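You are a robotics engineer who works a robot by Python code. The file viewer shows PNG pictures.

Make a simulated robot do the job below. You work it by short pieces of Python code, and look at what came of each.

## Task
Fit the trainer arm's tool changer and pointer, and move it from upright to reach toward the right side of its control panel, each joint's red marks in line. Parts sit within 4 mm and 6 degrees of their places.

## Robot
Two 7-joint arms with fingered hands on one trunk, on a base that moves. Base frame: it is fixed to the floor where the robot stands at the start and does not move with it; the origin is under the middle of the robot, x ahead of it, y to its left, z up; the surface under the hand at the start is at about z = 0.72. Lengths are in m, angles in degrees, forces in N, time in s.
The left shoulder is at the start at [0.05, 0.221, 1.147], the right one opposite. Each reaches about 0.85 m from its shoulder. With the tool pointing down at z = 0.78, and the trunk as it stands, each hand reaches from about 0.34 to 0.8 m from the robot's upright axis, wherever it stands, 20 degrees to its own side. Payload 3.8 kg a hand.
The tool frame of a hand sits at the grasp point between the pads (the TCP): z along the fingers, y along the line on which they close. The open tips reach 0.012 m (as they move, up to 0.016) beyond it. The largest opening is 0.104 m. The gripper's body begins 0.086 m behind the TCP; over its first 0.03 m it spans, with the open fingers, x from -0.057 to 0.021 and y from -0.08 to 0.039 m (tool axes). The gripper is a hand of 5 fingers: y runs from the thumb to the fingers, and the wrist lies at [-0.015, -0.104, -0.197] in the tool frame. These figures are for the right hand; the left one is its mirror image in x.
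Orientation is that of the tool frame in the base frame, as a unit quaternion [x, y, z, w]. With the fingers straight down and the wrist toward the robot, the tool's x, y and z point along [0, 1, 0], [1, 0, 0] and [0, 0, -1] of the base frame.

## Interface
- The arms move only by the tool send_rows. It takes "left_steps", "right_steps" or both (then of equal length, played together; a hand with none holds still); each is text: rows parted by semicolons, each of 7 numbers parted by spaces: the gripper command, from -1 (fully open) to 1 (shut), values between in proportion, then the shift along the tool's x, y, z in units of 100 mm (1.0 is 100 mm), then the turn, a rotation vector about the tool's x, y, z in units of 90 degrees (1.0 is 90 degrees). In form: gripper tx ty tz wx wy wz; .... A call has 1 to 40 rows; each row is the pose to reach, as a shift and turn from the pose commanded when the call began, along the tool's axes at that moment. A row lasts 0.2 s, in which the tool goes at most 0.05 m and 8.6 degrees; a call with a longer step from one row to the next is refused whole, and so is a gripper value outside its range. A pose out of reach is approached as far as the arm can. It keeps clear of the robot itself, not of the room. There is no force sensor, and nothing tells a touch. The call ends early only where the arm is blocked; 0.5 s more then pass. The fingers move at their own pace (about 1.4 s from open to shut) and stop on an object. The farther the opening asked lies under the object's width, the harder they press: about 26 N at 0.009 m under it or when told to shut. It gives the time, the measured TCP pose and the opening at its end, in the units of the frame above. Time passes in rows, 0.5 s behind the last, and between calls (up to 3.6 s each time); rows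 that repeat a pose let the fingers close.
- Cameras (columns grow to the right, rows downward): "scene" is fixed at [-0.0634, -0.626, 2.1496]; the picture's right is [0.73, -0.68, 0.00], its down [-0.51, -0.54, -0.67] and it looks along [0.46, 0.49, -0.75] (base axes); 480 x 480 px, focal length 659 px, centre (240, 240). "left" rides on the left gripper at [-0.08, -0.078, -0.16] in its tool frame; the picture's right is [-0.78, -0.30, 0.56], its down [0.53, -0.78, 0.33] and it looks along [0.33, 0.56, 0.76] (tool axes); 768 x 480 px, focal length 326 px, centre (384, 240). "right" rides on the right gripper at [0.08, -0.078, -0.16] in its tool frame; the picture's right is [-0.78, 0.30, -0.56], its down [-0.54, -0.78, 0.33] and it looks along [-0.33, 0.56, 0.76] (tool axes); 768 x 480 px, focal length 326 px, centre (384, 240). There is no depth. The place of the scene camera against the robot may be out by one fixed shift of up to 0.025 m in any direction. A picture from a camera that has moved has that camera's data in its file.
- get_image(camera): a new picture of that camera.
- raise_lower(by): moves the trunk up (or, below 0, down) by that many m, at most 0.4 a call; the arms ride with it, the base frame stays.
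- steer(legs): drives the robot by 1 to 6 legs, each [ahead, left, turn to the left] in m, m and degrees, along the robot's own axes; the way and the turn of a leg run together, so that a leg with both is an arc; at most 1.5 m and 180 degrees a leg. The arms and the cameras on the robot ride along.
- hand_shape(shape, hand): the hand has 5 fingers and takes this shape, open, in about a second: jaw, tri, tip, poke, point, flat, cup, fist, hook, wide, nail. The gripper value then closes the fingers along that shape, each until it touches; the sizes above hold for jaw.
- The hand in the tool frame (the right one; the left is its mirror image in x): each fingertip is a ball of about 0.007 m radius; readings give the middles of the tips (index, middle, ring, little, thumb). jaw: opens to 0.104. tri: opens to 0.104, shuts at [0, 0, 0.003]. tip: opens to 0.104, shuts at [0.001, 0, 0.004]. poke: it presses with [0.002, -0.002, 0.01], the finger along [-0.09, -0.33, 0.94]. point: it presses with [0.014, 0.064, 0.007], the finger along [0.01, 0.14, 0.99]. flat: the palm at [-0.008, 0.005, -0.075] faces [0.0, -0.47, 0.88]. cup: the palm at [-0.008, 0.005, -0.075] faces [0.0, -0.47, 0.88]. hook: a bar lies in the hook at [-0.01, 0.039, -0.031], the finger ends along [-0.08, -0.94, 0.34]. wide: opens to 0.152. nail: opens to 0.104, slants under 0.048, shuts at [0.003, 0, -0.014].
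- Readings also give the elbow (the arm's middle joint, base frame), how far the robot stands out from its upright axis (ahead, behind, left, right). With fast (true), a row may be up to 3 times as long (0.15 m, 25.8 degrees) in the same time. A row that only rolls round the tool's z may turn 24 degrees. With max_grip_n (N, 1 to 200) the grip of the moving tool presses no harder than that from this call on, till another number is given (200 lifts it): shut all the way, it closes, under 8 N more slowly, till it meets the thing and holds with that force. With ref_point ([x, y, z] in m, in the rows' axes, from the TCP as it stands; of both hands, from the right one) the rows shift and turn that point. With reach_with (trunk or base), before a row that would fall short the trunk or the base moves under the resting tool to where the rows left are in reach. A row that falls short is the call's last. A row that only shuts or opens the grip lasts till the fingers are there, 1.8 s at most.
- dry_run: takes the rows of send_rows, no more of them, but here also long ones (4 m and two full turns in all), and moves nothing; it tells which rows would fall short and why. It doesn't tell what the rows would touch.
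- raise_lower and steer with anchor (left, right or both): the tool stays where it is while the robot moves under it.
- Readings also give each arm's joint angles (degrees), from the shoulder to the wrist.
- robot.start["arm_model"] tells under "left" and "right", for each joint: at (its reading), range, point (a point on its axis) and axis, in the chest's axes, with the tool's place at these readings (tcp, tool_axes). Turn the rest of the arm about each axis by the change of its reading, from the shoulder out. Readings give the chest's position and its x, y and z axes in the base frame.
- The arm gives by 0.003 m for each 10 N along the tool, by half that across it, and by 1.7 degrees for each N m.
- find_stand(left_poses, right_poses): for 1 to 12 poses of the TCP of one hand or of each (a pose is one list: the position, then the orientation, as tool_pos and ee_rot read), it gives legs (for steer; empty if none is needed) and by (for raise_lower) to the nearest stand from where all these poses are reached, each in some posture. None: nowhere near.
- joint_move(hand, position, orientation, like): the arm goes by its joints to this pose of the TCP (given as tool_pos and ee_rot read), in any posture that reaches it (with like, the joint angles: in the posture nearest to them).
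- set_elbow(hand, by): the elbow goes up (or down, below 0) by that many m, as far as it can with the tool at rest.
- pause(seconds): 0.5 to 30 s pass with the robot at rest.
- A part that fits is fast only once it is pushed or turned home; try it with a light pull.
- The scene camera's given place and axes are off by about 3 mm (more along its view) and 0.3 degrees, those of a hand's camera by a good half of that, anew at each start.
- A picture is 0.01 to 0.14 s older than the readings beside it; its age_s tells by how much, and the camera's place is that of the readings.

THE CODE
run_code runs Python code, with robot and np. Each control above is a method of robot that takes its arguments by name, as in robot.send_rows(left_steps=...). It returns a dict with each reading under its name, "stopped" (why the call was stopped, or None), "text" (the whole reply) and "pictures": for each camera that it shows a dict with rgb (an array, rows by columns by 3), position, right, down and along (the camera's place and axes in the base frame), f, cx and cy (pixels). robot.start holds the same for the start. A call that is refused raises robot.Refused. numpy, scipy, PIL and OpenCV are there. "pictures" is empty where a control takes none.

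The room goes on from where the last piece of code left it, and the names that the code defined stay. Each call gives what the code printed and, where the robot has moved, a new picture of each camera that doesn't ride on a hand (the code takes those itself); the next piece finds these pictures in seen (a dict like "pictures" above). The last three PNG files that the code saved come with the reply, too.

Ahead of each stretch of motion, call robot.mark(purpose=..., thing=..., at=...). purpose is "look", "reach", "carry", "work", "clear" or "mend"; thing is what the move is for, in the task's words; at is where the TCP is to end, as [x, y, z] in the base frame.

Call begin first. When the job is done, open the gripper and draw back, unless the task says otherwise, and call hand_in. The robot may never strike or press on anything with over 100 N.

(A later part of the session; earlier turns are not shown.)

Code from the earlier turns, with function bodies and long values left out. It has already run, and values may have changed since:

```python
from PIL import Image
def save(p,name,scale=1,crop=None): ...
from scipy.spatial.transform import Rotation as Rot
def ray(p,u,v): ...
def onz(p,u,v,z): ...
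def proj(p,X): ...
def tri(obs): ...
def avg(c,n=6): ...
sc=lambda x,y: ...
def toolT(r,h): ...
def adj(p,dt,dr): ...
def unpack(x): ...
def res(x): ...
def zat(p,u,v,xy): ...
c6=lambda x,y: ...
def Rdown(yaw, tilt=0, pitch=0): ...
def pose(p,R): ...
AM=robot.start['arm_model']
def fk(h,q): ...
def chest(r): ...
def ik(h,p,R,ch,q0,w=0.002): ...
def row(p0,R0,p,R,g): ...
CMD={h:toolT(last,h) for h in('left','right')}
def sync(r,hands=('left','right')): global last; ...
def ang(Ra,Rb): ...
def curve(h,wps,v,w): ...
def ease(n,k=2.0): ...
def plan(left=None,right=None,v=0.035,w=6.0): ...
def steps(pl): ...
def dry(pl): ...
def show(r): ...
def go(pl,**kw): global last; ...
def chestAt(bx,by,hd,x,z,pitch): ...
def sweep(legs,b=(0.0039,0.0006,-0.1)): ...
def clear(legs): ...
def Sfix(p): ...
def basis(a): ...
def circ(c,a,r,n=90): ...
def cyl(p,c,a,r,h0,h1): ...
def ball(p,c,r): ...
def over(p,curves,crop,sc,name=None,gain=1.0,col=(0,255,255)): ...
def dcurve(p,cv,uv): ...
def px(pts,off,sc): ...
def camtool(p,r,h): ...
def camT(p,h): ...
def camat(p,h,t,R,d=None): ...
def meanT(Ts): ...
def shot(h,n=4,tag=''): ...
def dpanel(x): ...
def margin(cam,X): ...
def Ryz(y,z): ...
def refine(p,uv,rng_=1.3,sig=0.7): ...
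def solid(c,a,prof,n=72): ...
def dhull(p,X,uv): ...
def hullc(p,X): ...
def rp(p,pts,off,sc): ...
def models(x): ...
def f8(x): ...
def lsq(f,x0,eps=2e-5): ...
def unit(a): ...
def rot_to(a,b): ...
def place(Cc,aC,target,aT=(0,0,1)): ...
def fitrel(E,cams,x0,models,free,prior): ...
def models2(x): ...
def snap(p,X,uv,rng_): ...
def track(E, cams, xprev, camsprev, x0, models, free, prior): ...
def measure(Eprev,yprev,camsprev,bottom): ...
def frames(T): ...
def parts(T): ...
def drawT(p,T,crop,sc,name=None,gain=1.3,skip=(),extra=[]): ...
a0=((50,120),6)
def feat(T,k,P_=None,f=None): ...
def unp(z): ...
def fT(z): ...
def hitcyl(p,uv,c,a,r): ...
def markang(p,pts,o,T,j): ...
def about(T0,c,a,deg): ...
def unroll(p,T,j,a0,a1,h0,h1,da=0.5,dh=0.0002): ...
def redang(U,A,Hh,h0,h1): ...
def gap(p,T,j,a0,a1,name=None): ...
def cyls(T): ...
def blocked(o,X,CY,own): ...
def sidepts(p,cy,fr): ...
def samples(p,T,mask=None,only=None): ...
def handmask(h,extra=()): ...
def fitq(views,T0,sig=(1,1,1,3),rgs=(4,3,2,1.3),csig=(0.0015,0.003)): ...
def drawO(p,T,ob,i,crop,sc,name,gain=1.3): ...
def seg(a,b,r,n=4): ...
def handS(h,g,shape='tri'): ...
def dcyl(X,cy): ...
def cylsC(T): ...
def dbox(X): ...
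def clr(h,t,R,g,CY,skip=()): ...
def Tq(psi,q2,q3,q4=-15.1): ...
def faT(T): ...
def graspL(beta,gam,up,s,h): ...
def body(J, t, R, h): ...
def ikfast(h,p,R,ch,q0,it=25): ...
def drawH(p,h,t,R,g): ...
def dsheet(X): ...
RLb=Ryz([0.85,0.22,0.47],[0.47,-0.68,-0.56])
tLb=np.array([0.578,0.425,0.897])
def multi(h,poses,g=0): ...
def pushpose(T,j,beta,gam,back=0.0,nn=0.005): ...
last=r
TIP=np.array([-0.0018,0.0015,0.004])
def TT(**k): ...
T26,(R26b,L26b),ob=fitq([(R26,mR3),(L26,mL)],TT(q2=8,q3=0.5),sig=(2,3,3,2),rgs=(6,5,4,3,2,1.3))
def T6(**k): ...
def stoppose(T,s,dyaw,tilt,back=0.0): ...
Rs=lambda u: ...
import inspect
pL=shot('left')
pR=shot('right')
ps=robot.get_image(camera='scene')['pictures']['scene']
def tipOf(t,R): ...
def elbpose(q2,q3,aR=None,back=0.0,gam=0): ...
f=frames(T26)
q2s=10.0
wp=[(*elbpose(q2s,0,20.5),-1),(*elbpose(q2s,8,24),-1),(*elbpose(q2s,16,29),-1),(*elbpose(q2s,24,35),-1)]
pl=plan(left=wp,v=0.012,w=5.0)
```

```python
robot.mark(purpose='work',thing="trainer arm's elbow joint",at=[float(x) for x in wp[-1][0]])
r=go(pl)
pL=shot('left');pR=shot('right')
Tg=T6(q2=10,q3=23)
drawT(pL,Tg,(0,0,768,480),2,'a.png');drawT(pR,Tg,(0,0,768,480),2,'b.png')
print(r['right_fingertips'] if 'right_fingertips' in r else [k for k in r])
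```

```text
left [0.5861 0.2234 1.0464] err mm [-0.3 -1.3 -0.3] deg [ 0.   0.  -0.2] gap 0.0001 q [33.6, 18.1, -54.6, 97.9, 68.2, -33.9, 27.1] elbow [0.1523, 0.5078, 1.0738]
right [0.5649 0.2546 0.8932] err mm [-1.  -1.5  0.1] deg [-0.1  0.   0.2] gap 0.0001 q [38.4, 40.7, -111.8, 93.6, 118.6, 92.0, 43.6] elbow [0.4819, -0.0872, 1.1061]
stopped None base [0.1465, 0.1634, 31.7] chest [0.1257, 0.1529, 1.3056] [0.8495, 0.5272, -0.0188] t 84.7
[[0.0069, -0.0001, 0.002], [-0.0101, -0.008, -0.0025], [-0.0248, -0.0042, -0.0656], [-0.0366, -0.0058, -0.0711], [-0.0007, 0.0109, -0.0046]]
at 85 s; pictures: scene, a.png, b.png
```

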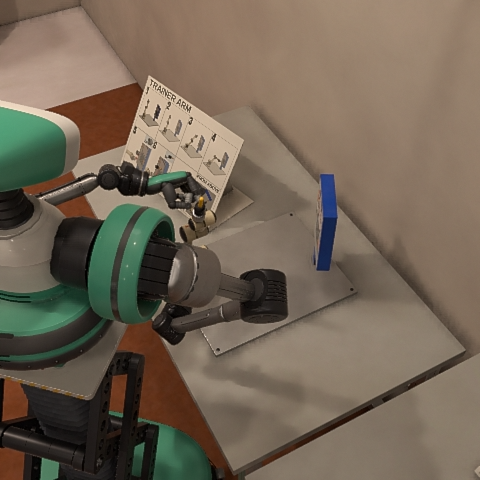

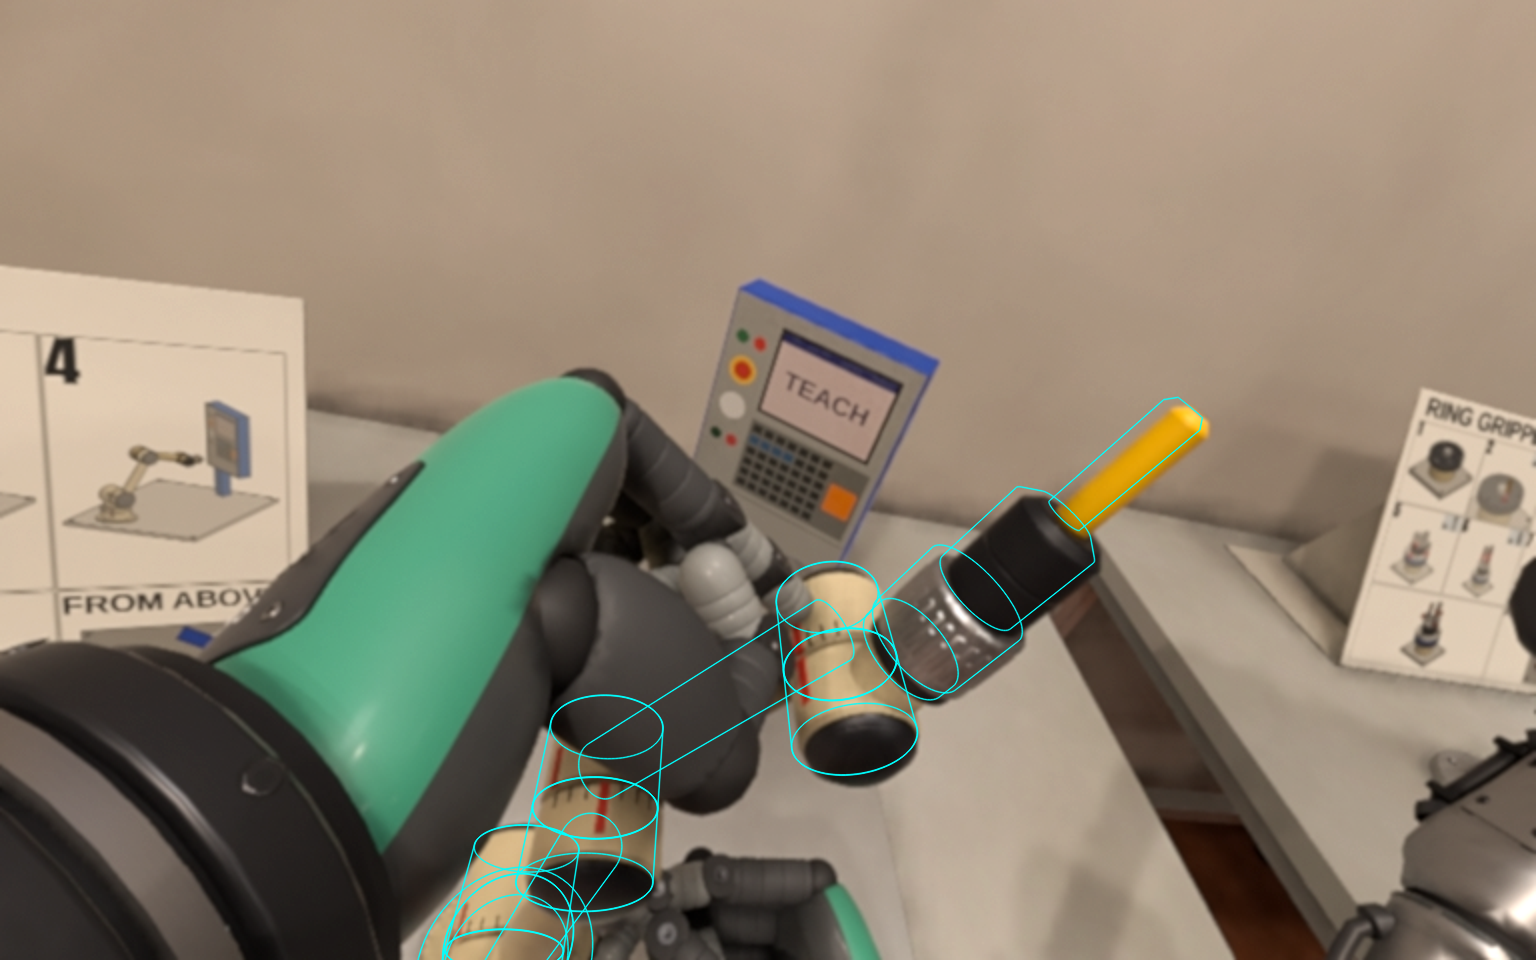

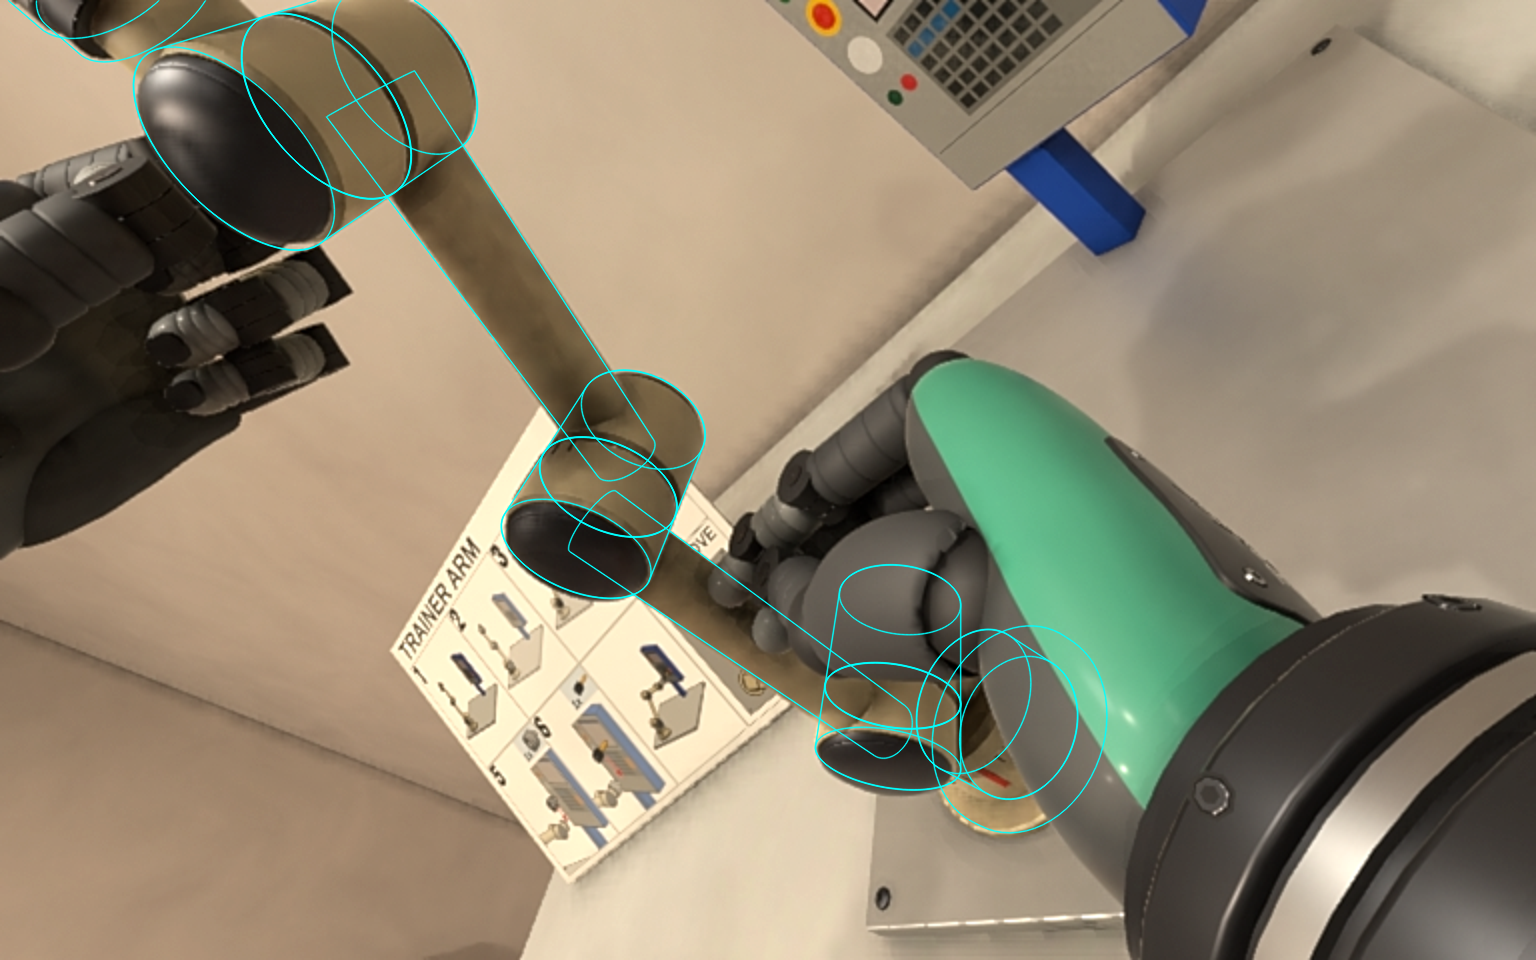

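```python
mL=handmask('left',[[(260,260),(340,240),(405,285),(402,310),(385,340),(380,380),(350,410),(270,360)],[(280,420),(440,420),(440,480),(280,480)]])
mR=handmask('right',[[(350,280),(460,170),(500,200),(500,345),(400,345),(372,325)]])
T28,cs,ob=fitq([(pL,mL),(pR,mR)],Tg)
L28,R28=pL,pR
drawT(cs[0],T28,(200,180,640,480),3,'a.png')
a=gap(cs[0],T28,'E',-110,30);b=gap(cs[0],T28,'W',-110,10)
Image.fromarray(a).save('b.png');Image.fromarray(b).save('c.png')
```

```text
{'psi': -104.8, 'q2': 10.7, 'q3': 22.3, 'q4': -15.1} sd [0.2 0.1 0.1 0.2] n 148 rms 0.89 cam [[ 0.7  0.5  2.5 -1.   3.2  3.2]
 [-0.2 -1.1 -0.   0.1  0.9 -3.5]]
E inner/lower -59.2 outer/upper -4.4  gap 54.8 ; slope-corrected 54.7
W inner/lower -75.2 outer/upper -73.9  gap 1.3 ; slope-corrected 0.5
at 85 s; pictures: a.png, b.png, c.png
```

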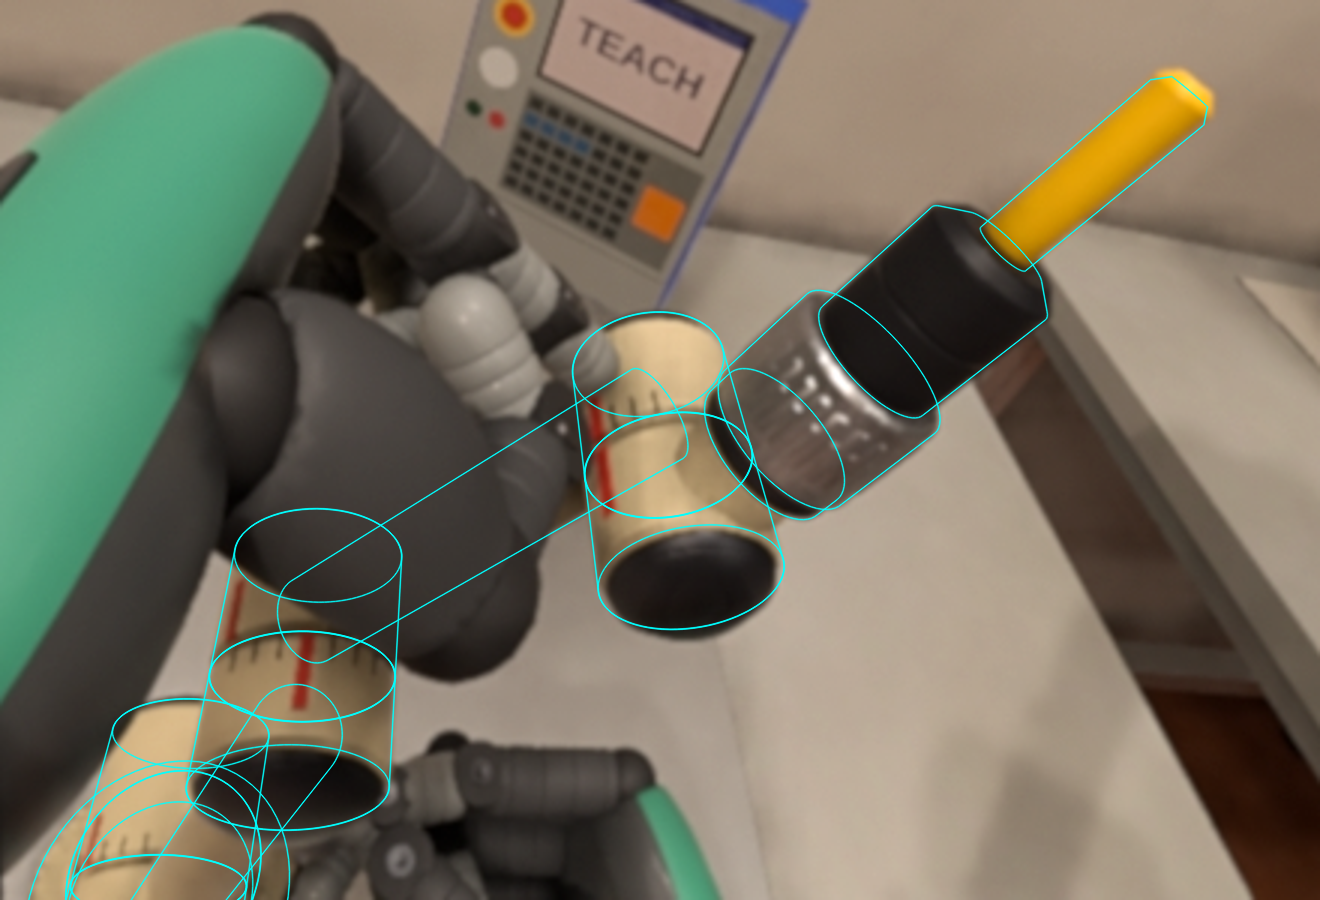

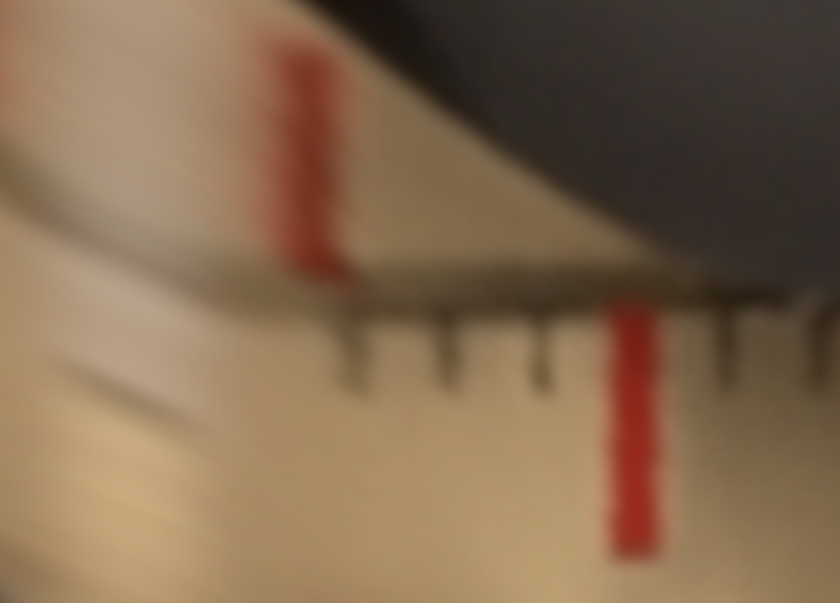

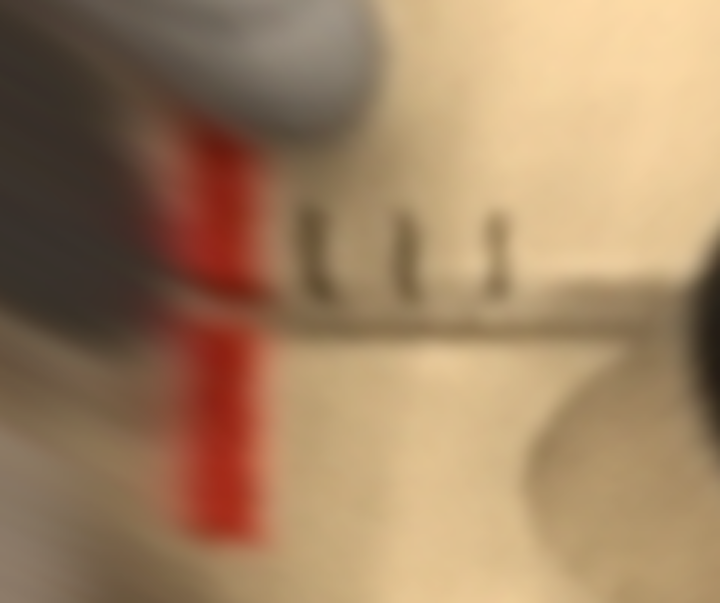

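```python
T26.update({k:T28[k] for k in ('psi','q2','q3','q4')});T26['psi']=-105.0
q2s=10.7
qs=[30,38,46,54,62,69,74.7]
wp=[(*elbpose(q2s,q,q2s+q+1),-1) for q in qs]
pl=plan(left=wp,v=0.014,w=6.0);dry(pl)
for q3,w in zip(qs,wp):
    T=T6(q2=q2s,q3=q3);CY=cylsC(T)
    PL,rL=handS('left',0.0);PR,rR=handS('right',0.0)
    XL=PL@w[1].T+w[0];XR=PR@CMD['right'][1].T+CMD['right'][0]
    dd=(np.linalg.norm(XL[:,None]-XR[None],axis=2)-rL[:,None]-rR[None]).min()
    print(q3,w[0],'right clr',clr('right',*CMD['right'],0.0,CY,skip=('up','el2','el1','sh1','sh2','tur')),'hands %.3f'%dd)
```

```text
[10] every row is in reach
left fingertips at the last pose, as now bent (base frame): [[0.57, 0.154, 0.976], [0.552, 0.174, 1.02], [0.55, 0.191, 1.025], [0.549, 0.205, 1.03], [0.55, 0.158, 1.015]]
30 [0.583  0.2114 1.0412] right clr (np.float64(0.030918812849913296), 'fa') hands 0.119
38 [0.5796 0.1985 1.0333] right clr (np.float64(0.03022045747806379), 'fa') hands 0.111
46 [0.5764 0.1868 1.0236] right clr (np.float64(0.02965932056768268), 'fa') hands 0.102
54 [0.5737 0.1765 1.0123] right clr (np.float64(0.02926421251362512), 'fa') hands 0.091
62 [0.5713 0.1678 0.9997] right clr (np.float64(0.02905516019082613), 'fa') hands 0.078
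69 [0.5697 0.1616 0.9876] right clr (np.float64(0.027730141691927855), 'fa') hands 0.067
74.7 [0.5686 0.1577 0.9773] right clr (np.float64(0.025019520451200483), 'wr2') hands 0.057
at 85 s; pictures: scene
```

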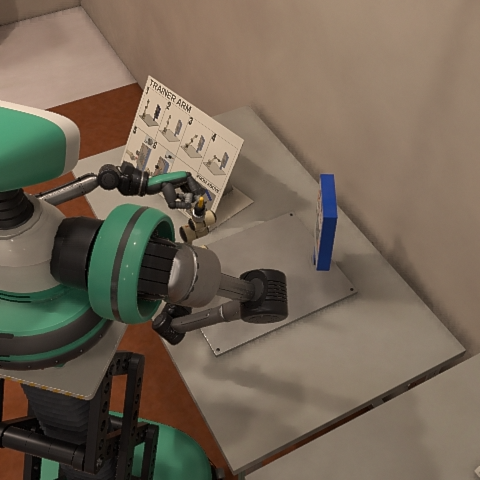

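```python
robot.mark(purpose='work',thing="trainer arm's elbow joint",at=[float(x) for x in wp[-1][0]])
r=go(pl)
pL=shot('left');pR=shot('right')
Tg=T6(q2=10.7,q3=74.5)
drawT(pL,Tg,(0,0,768,480),2,'a.png');drawT(pR,Tg,(0,0,768,480),2,'b.png')
print(r['right_fingertips'])
```

```text
left [0.5687 0.1568 0.9789] err mm [ 0.1 -0.9  1.6] deg [-0.1 -0.  -0. ] gap 0.0001 q [30.5, 5.7, -70.5, 103.5, 1.1, -54.4, 38.0] elbow [0.1724, 0.4422, 1.0533]
right [0.5648 0.2546 0.8932] err mm [-1.1 -1.5  0.1] deg [-0.1  0.   0.2] gap 0.0001 q [38.4, 40.7, -111.8, 93.6, 118.6, 92.0, 43.6] elbow [0.4819, -0.0872, 1.1061]
stopped None base [0.1465, 0.1634, 31.7] chest [0.1257, 0.1528, 1.3055] [0.8495, 0.5272, -0.0187] t 87.9
[[0.0069, -0.0001, 0.002], [-0.0101, -0.008, -0.0025], [-0.0248, -0.0042, -0.0656], [-0.0366, -0.0058, -0.0711], [-0.0007, 0.0109, -0.0046]]
at 88 s; pictures: scene, a.png, b.png
```

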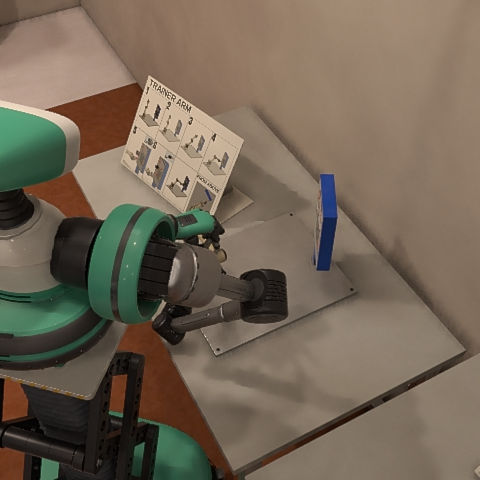

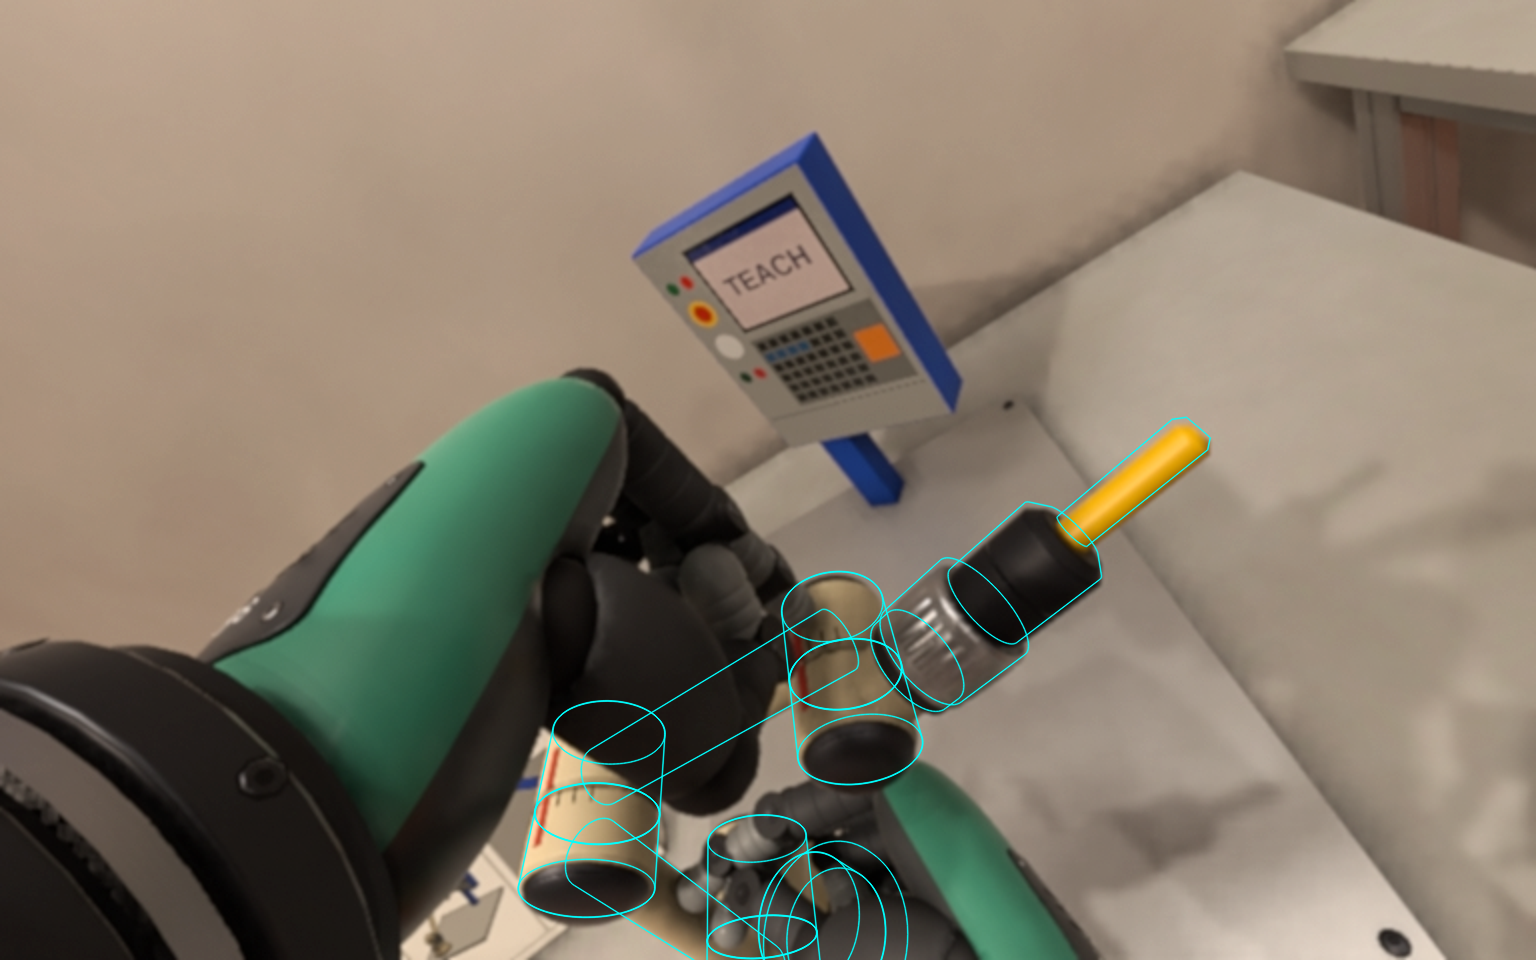

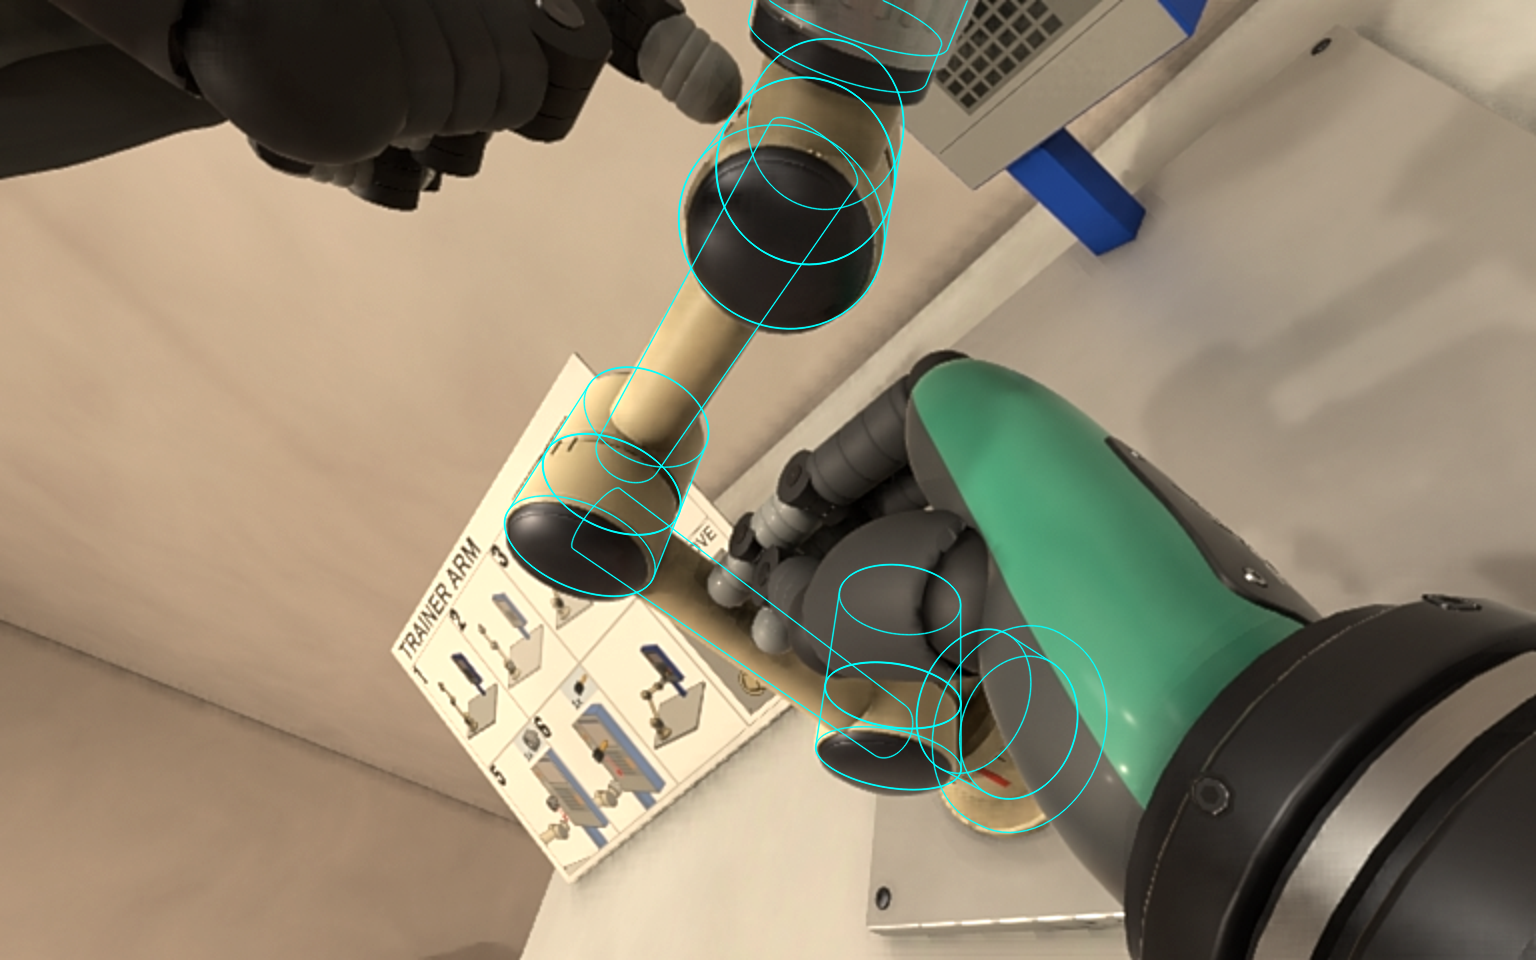

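```python
mL=handmask('left',[[(260,260),(340,240),(405,285),(402,310),(385,340),(380,380),(350,410),(270,360)],[(335,430),(385,390),(470,375),(560,480),(345,480)]])
mR=handmask('right',[[(350,280),(460,170),(500,200),(500,345),(400,345),(372,325)],[(0,0),(340,0),(372,40),(365,65),(200,110),(0,95)]])
T29,cs,ob=fitq([(pL,mL),(pR,mR)],Tg)
L29,R29=pL,pR
over(cs[0],[],(230,340,360,480),7,'a.png',1.3)
a=gap(cs[0],T29,'E',-50,60);b=gap(cs[0],T29,'W',-60,60)
Image.fromarray(a).save('b.png');Image.fromarray(b).save('c.png')
```

```text
{'psi': -105.1, 'q2': 10.5, 'q3': 75.1, 'q4': -15.0} sd [0.1 0.2 0.1 0.2] n 150 rms 0.90 cam [[ 1.   0.3 -0.4  1.1  3.   1.3]
 [ 0.1 -0.7 -0.2 -2.3 -1.3 -2.1]]
E inner/lower -5.1 outer/upper -5.3  gap -0.2 ; slope-corrected -0.7
W inner/lower -26.4 outer/upper -24.1  gap 2.3 ; slope-corrected -1.1
at 88 s; pictures: a.png, b.png, c.png
```

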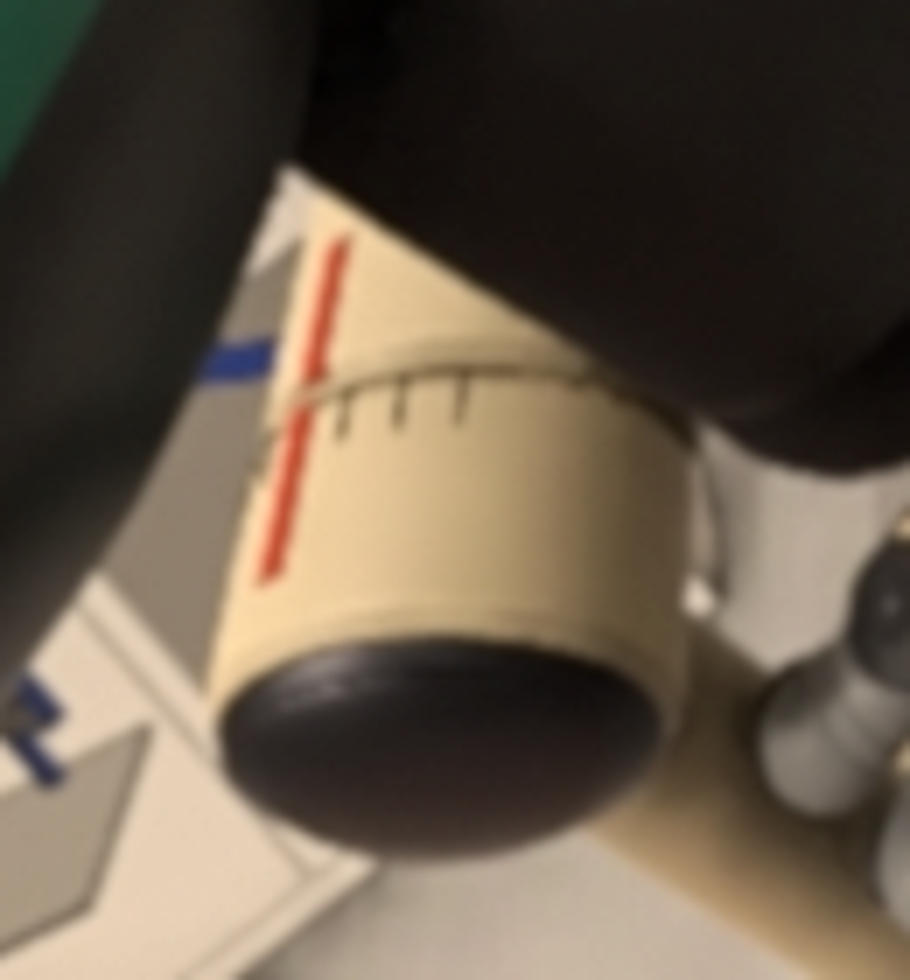

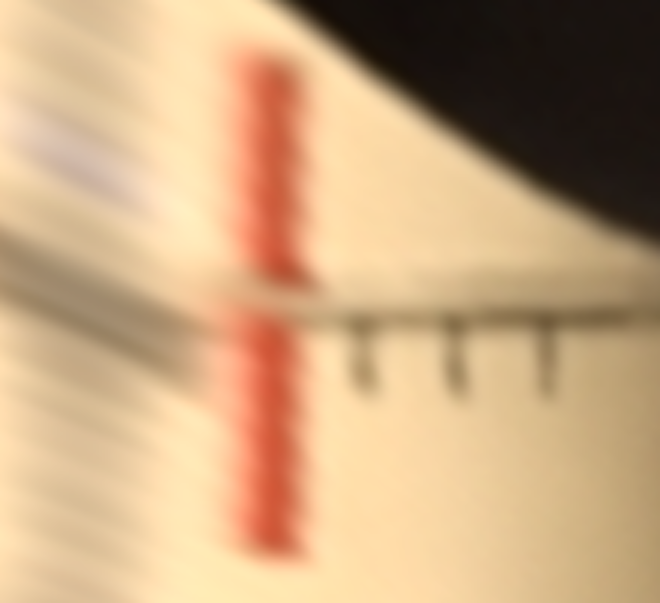

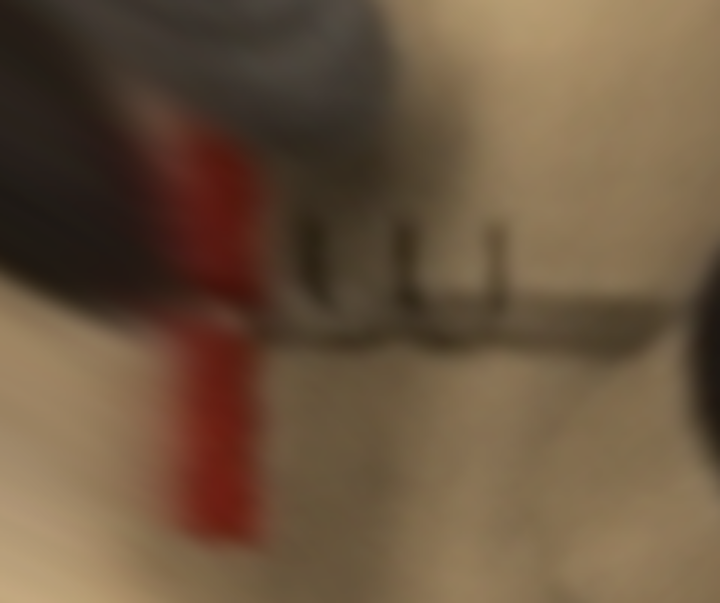

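```python
T26.update({k:T29[k] for k in ('psi','q2','q3','q4')})
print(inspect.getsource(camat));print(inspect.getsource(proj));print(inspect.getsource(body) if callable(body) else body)
def marks3(T):
    f=frames(T);o={}
    o['Sh']=(f['S']+T['s1']*f['n']+T['rs1']*f['u'](-60),f['u'](-60))
    o['El']=(f['E']+T['e1']*f['n']+T['re']*f['u'](T['q2']-15),f['u'](T['q2']-15))
    a=T['q2']+T['q3']-105
    o['Wr']=(f['W']+T['w1']*f['n']+T['rw']*f['u'](a),f['u'](a))
    for k,az in(('Bf',176),('Bm',T['psi']+221)):
        e=np.array([np.cos(np.radians(az)),np.sin(np.radians(az)),0]);o[k]=(f['B']+0.0245*f['z']+0.032*e,e)
    return o
def vis(h,t,R,T,mask=None):
    c=camat(pL if h=='left' else pR,h,t,R);s=''
    for k,(X,nn) in marks3(T).items():
        uv=proj(c,X[None])[0];v=c['position']-X;dd=np.linalg.norm(v)
        hid=''
        if not(0<=uv[0]<768 and 0<=uv[1]<480): hid='OUT'
        elif mask is not None and mask[int(uv[1]),int(uv[0])]: hid='HID'
        s+=' %s(%d,%d)%s d%.2f a%d|'%(k,uv[0],uv[1],hid,dd,np.degrees(np.arccos(v@nn/dd)))
    return s
mLp=handmask('left',[[(260,260),(340,240),(405,285),(402,310),(385,340),(380,380),(350,410),(270,360)]])
for beta in(190,202,215):
  for tot in(15,30,45):
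    T=T6(q2=30);t,R=pushpose(T,'E',beta,tot-30)
    print(beta,tot,t,vis('left',t,R,T,mLp),clr('left',t,R,0,cylsC(T),skip=('el1','el2')))
print('obs',vis('left',tLb,RLb,T6(q2=30),mLp));print('obs',vis('left',tLb,RLb,T6(q2=30,psi=-45),mLp));print(tLb,RLb)
```

```text
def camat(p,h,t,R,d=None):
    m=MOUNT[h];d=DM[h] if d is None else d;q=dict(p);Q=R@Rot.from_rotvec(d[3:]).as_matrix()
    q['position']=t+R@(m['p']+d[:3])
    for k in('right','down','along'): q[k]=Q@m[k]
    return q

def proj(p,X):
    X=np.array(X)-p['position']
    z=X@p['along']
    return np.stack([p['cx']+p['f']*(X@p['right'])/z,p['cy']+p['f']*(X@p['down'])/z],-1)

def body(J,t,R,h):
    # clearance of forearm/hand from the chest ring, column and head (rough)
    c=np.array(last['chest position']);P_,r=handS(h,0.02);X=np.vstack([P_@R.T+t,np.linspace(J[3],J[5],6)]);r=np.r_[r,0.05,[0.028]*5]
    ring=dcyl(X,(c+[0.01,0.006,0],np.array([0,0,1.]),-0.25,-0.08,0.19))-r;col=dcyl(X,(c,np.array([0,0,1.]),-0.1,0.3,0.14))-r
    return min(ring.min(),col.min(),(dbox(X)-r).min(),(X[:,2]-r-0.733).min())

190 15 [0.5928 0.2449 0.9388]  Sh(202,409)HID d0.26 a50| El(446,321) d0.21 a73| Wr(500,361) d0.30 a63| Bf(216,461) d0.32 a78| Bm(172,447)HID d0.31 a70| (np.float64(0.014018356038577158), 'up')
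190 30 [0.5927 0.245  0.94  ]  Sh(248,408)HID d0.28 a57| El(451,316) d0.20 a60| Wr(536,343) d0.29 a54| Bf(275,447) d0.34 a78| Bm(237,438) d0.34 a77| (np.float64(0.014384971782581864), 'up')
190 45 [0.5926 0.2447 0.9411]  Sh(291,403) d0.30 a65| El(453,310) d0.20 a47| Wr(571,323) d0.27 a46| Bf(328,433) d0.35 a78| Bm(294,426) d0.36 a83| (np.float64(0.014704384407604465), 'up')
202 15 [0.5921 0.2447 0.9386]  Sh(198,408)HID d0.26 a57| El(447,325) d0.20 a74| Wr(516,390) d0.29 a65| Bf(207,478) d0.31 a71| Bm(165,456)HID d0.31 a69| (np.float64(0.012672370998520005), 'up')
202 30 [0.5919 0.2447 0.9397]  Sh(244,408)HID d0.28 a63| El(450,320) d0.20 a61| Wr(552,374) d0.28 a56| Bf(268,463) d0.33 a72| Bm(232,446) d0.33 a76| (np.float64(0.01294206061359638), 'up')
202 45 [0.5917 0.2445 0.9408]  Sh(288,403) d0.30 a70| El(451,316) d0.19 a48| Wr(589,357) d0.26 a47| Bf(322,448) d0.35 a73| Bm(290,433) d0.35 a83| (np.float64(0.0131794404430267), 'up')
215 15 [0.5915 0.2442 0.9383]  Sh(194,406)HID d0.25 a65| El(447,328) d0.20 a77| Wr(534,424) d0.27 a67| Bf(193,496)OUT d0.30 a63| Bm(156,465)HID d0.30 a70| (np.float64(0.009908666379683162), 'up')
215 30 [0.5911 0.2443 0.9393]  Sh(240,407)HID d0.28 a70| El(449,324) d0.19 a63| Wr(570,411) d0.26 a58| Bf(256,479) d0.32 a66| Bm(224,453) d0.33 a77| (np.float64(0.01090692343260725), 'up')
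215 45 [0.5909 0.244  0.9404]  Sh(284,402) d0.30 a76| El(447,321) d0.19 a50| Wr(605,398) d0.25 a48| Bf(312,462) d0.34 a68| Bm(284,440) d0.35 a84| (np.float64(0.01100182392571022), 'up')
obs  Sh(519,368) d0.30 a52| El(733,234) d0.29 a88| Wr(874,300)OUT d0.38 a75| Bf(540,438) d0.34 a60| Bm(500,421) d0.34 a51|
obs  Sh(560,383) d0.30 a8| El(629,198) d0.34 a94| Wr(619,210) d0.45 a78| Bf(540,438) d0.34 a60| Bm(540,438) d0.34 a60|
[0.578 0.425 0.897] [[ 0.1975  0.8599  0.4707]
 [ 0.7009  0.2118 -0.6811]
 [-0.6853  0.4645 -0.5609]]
at 88 s; pictures: none, as the robot has not moved
```

```python
TIPr=np.array([0.0018,0.0015,0.004]);FDr=unit(np.array([-0.09,-0.33,0.94]))
ch=(np.array(last['chest position']),np.array(last['chest axes']).T)
qR=np.array(last['right_joint angles'],float)
CAPN=0.0435+0.0045
def cappose(T,head,pitch,roll,back=0.0):
    # finger direction: heading 'head' (absolute), 'pitch' below level; roll 0 = palm down
    f=frames(T);R=Rdown(head,0,0)
    fd=np.array([np.cos(np.radians(head))*np.cos(np.radians(pitch)),np.sin(np.radians(head))*np.cos(np.radians(pitch)),-np.sin(np.radians(pitch))])
    xl=np.array([-np.sin(np.radians(head)),np.cos(np.radians(head)),0])
    A=np.array([xl,np.cross(fd,xl),fd]).T
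    x0=unit(np.array([1,0,0])-FDr*FDr[0]);B=np.array([x0,np.cross(FDr,x0),FDr]).T
    R=Rot.from_rotvec(fd*np.radians(roll)).as_matrix()@A@B.T
    c=f['W']+f['n']*(CAPN+0.007+back)
    return c-R@TIPr,R
res=[]
for h0,h1 in((10,50),(20,60),(15,75),(30,60),(30,75),(0,60),(40,70)):
  for pitch in(20,35,50):
    for roll in(0,30,60,90):
        q=qR.copy();worst=0;bc=9;tc=9;mg=999;Q=[]
        for u in(0,0.33,0.66,1):
            T=T6(q2=30,psi=-105+60*u);t,R=cappose(T,h0+(h1-h0)*u,pitch,roll)
            q,e1,e2,J=ik('right',t,R,ch,q);worst=max(worst,e1+e2);bc=min(bc,body(J,t,R,'right'));Q.append(q)
            tc=min(tc,clr('right',t,R,0,cylsC(T),skip=('wr2',))[0])
            rg=np.array(AM['right']['range']);mg=min(mg,(q-rg[:,0]).min(),(rg[:,1]-q).min())
            if u==0:a0=ang(R,CMD['right'][1])
        res.append((h0,h1,pitch,roll,worst,bc,tc,mg,a0,Q))
for x in sorted([x for x in res if x[4]<1 and x[5]>0.0 and x[6]>0.002],key=lambda x:-min(x[5],0.05)-min(x[6],0.01)*3+x[8]*0.0002)[:25]:
    print(x[:4],'body %.3f tr %.3f mg %d rot %d'%x[5:9],np.round(x[9][0]),np.round(x[9][-1]))
```

```text
(20, 60, 35, 60) body 0.056 tr 0.004 mg 3 rot 67 [-13.  22. -53.  97.  95. 112. -21.] [ -3.  55. -50.  95. 102.  67.   4.]
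(30, 60, 35, 60) body 0.062 tr 0.003 mg 3 rot 60 [ -8.  33. -64. 101. 101. 112. -18.] [  4.  58. -61.  95. 106.  71.   5.]
(30, 75, 35, 60) body 0.062 tr 0.003 mg 3 rot 60 [ -8.  33. -64. 101. 101. 112. -18.] [  8.  64. -65.  91.  93.  62.  21.]
(0, 60, 50, 30) body 0.050 tr 0.004 mg 3 rot 85 [-12.  25. -56. 101.  96. 112. -51.] [  3.  66. -57.  92.  84.  56.   1.]
(15, 75, 35, 60) body 0.046 tr 0.004 mg 3 rot 71 [-15.  17. -49.  95.  92. 112. -23.] [ -3.  61. -50.  91.  87.  57.  21.]
(0, 60, 35, 30) body 0.051 tr 0.004 mg 3 rot 86 [-14.  17. -49.  86.  80. 112. -40.] [  3.  55. -56.  77.  71.  70.  15.]
(20, 60, 20, 60) body 0.044 tr 0.003 mg 3 rot 66 [-14.  15. -48.  84.  84. 112.  -6.] [ -2.  45. -48.  81.  87.  73.  23.]
(30, 75, 50, 60) body 0.041 tr 0.002 mg 3 rot 65 [ -6.  37. -66. 112. 113. 112. -31.] [  7.  71. -62. 102. 106.  53.   1.]
(30, 60, 20, 90) body 0.029 tr 0.003 mg 3 rot 56 [-12.  23. -54. 102. 107. 112.   7.] [ -4.  50. -47. 101. 121.  71.  16.]
(30, 75, 20, 90) body 0.029 tr 0.003 mg 3 rot 56 [-12.  23. -54. 102. 107. 112.   7.] [ -4.  60. -49. 100. 113.  58.  27.]
(15, 75, 50, 60) body 0.035 tr 0.002 mg 3 rot 75 [-14.  20. -50. 105. 103. 112. -37.] [ -7.  67. -45. 102. 103.  47.  -0.]
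(20, 60, 20, 90) body 0.027 tr 0.004 mg 3 rot 66 [-15.  11. -44.  97. 101. 112.   5.] [-10.  46. -37. 101. 116.  66.  13.]
(10, 50, 35, 60) body 0.027 tr 0.004 mg 3 rot 75 [-15.  11. -44.  92.  89. 112. -23.] [ -9.  45. -39.  95. 101.  68.  -6.]
(40, 70, 20, 90) body 0.025 tr 0.003 mg 3 rot 47 [ -7.  34. -65. 106. 114. 112.  10.] [  5.  60. -60. 101. 120.  67.  25.]
(15, 75, 20, 60) body 0.022 tr 0.004 mg 3 rot 70 [-15.  10. -43.  81.  81. 112.  -7.] [ -1.  50. -49.  77.  75.  66.  39.]
(20, 60, 35, 90) body 0.023 tr 0.002 mg 3 rot 71 [-16.  11. -42. 104. 106. 112. -12.] [-13.  45. -31. 108. 129.  65. -12.]
(15, 75, 20, 90) body 0.006 tr 0.004 mg 3 rot 71 [-15.   5. -39.  94.  97. 112.   4.] [-14.  54. -35. 100. 108.  51.  24.]
(10, 50, 20, 60) body 0.002 tr 0.005 mg 3 rot 75 [-15.   4. -37.  79.  77. 112.  -7.] [ -8.  35. -36.  82.  85.  73.  14.]
(0, 60, 20, 30) body 0.006 tr 0.004 mg 3 rot 90 [-15.   5. -35.  69.  61. 112. -24.] [  3.  38. -44.  57.  55.  81.  30.]
(15, 75, 35, 90) body 0.004 tr 0.003 mg 3 rot 75 [-17.   5. -38. 101. 102. 112. -13.] [-19.  54. -27. 108. 125.  48.  -5.]
(0, 60, 20, 0) body 0.008 tr 0.003 mg 3 rot 104 [ -8.  28. -60.  76.  67. 112. -50.] [ 25.  32. -73.  20.  52. 105.  29.]
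at 88 s; pictures: none, as the robot has not moved
```

```python
qL=np.array(last['left_joint angles'],float)
def cappose2(h,T,j,head,pitch,roll,back=0.0):
    f=frames(T);m=np.array([-1,1,1]) if h=='left' else np.ones(3);FD=FDr*m
    fd=np.array([np.cos(np.radians(head))*np.cos(np.radians(pitch)),np.sin(np.radians(head))*np.cos(np.radians(pitch)),-np.sin(np.radians(pitch))])
    xl=np.array([-np.sin(np.radians(head)),np.cos(np.radians(head)),0])
    A=np.array([xl,np.cross(fd,xl),fd]).T
    x0=unit(np.array([1,0,0])-FD*FD[0]);B=np.array([x0,np.cross(FD,x0),FD]).T
    R=Rot.from_rotvec(fd*np.radians(roll*m[0])).as_matrix()@A@B.T
    c=f[j]+f['n']*((CAPN if j=='W' else 0.05)+0.007+back)
    return c-R@(TIPr*m),R
tE1,RE1=pushpose(T6(q2=30),'E',195,15)
res=[]
for j in 'WE':
 for h0,h1 in((-15,45),(-30,30),(-45,15),(-35,15),(-25,25)):
  for pitch in(15,30,45):
    for roll in(30,60,90):
        q=qL.copy();worst=0;bc=9;tc=9;mg=999;Q=[]
        for u in(0,0.5,1):
            T=T6(q2=30,psi=-105+60*u);t,R=cappose2('left',T,j,h0+(h1-h0)*u,pitch,roll)
            q,e1,e2,J=ik('left',t,R,ch,q);worst=max(worst,e1+e2);bc=min(bc,body(J,t,R,'left'));Q.append(q)
            tc=min(tc,clr('left',t,R,0,cylsC(T),skip=('wr2' if j=='W' else 'el2',))[0])
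            rg=np.array(AM['left']['range']);mg=min(mg,(q-rg[:,0]).min(),(rg[:,1]-q).min())
            if u==0:a0=ang(R,RE1)
        res.append((j,h0,h1,pitch,roll,worst,bc,tc,mg,a0,Q,vis('left',t,R,T,mLp)))
for x in sorted([x for x in res if x[5]<1 and x[6]>0.01 and x[7]>0.002 and x[8]>8],key=lambda x:(x[0],x[9]))[:60]:
    print(x[:5],'body %.3f tr %.3f mg %d rot %d'%x[6:10],x[11].split('|')[0],x[11].split('|')[3])
```

```text
at 88 s; pictures: none, as the robot has not moved
```

```python
for x in sorted(res,key=lambda x:-x[6])[:30]:
    print(x[:5],'err %.1f body %.3f tr %.3f mg %d rot %d'%x[5:10],np.round(x[10][0]),x[11].split('|')[3])
```

```text
('E', -45, 15, 45, 90) err 74.6 body -0.039 tr 0.003 mg 3 rot 61 [  4.   9. -67. 102. -55. -58. 125.]  Bf(338,329)HID d0.39 a96
('W', -15, 45, 45, 60) err 178.2 body -0.048 tr 0.003 mg 3 rot 73 [  18.  -12. -101.   66.  -65.  -93.  147.]  Bf(325,322)HID d0.44 a113
('W', -30, 30, 45, 60) err 146.9 body -0.049 tr 0.003 mg 3 rot 59 [  21.   -0. -100.   79.  -69.  -78.  145.]  Bf(282,330)HID d0.42 a107
('W', -25, 25, 45, 60) err 136.5 body -0.050 tr 0.003 mg 3 rot 63 [  20.   -4. -100.   75.  -68.  -83.  145.]  Bf(268,334)HID d0.42 a105
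('E', -25, 25, 15, 90) err 106.9 body -0.051 tr 0.007 mg 3 rot 88 [ -6.  -3. -61.  86. -90. -61. 169.]  Bf(278,313)HID d0.37 a91
('E', -30, 30, 15, 90) err 117.9 body -0.052 tr 0.008 mg 3 rot 84 [ -7.  -1. -60.  88. -90. -54. 169.]  Bf(285,316)HID d0.37 a93
('W', -35, 15, 45, 60) err 115.8 body -0.052 tr 0.003 mg 3 rot 55 [ 22.   3. -99.  82. -70. -72. 145.]  Bf(237,345)HID d0.41 a101
('W', -45, 15, 45, 60) err 115.8 body -0.052 tr 0.003 mg 3 rot 46 [ 24.   9. -98.  87. -72. -60. 147.]  Bf(237,345)HID d0.41 a101
('E', -15, 45, 15, 90) err 151.8 body -0.055 tr 0.006 mg 3 rot 97 [ -4.  -9. -63.  79. -90. -73. 169.]  Bf(305,329)HID d0.38 a100
('E', -30, 30, 15, 30) err 77.2 body -0.055 tr 0.007 mg 3 rot 75 [  5.  -4. -49.  51.  13.  70.  26.]  Bf(234,563)OUT d0.30 a88
('E', -25, 25, 15, 30) err 68.6 body -0.055 tr 0.006 mg 3 rot 78 [  4.  -6. -47.  50.  14.  71.  21.]  Bf(221,566)OUT d0.30 a85
('W', -45, 15, 30, 90) err 141.2 body -0.055 tr 0.004 mg 3 rot 64 [ 14.   2. -90.  84. -66. -69. 162.]  Bf(271,237)HID d0.42 a102
('W', -35, 15, 30, 90) err 141.2 body -0.055 tr 0.004 mg 3 rot 74 [ 13.  -5. -93.  77. -65. -81. 166.]  Bf(271,237)HID d0.42 a102
('E', -15, 45, 15, 30) err 104.5 body -0.055 tr 0.007 mg 3 rot 83 [  1. -11. -44.  47.  15.  76.  13.]  Bf(274,557)OUT d0.31 a97
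('W', -45, 15, 45, 90) err 140.0 body -0.055 tr 0.002 mg 3 rot 61 [ 10.  -1. -85.  88. -60. -72. 139.]  Bf(299,253)HID d0.43 a107
('E', -45, 15, 15, 30) err 52.5 body -0.055 tr 0.004 mg 3 rot 69 [ 13.   1. -56.  48.  12.  70.  40.]  Bf(192,576)OUT d0.29 a78
('W', -35, 15, 15, 90) err 145.0 body -0.055 tr 0.006 mg 3 rot 79 [-24. -20. -46.  68.  41.  46.  18.]  Bf(246,213)HID d0.40 a99
('E', -35, 15, 15, 30) err 52.5 body -0.055 tr 0.004 mg 3 rot 73 [  8.  -2. -51.  51.  13.  70.  30.]  Bf(192,576)OUT d0.29 a78
('W', -45, 15, 15, 90) err 145.0 body -0.055 tr 0.006 mg 3 rot 70 [-29. -20. -38.  76.  21.  30.  32.]  Bf(246,213)HID d0.40 a99
('W', -35, 15, 45, 90) err 140.0 body -0.055 tr 0.002 mg 3 rot 71 [ 11.  -7. -88.  80. -60. -83. 145.]  Bf(299,253)HID d0.43 a107
('W', -25, 25, 30, 90) err 162.1 body -0.056 tr 0.005 mg 3 rot 83 [ 11. -13. -92.  67. -66. -89. 169.]  Bf(299,240)HID d0.42 a106
('W', -15, 45, 30, 90) err 204.3 body -0.056 tr 0.004 mg 3 rot 93 [  3. -20. -82.  60. -76. -91. 169.]  Bf(351,255)HID d0.44 a113
('W', -30, 30, 30, 90) err 172.6 body -0.056 tr 0.005 mg 3 rot 79 [ 13.  -9. -93.  72. -64. -86. 168.]  Bf(313,243)HID d0.43 a107
('E', -30, 30, 45, 60) err 81.0 body -0.056 tr 0.005 mg 3 rot 59 [ 21.  15. -87.  94. -69. -65. 141.]  Bf(336,400)HID d0.37 a97
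('E', -25, 25, 30, 30) err 48.1 body -0.056 tr 0.006 mg 3 rot 66 [ -7.   1. -43.  74.  10.  45.  15.]  Bf(283,538)OUT d0.32 a84
('E', -35, 15, 30, 30) err 29.2 body -0.056 tr 0.004 mg 3 rot 61 [ -0.   7. -49.  74.  10.  44.  25.]  Bf(261,553)OUT d0.31 a78
('E', -45, 15, 30, 30) err 29.2 body -0.056 tr 0.004 mg 3 rot 57 [  8.  12. -55.  72.   9.  45.  35.]  Bf(261,553)OUT d0.31 a78
('E', -30, 30, 30, 30) err 58.0 body -0.056 tr 0.007 mg 3 rot 64 [ -4.   4. -46.  75.  10.  44.  20.]  Bf(294,531)OUT d0.32 a87
('E', -45, 15, 15, 60) err 71.8 body -0.056 tr 0.005 mg 3 rot 64 [ -6.   1. -45.  73.  18.  43.  42.]  Bf(215,414)HID d0.33 a84
('E', -35, 15, 15, 60) err 71.8 body -0.056 tr 0.005 mg 3 rot 71 [-11.  -7. -40.  70.  19.  48.  33.]  Bf(215,414)HID d0.33 a84
at 88 s; pictures: none, as the robot has not moved
```

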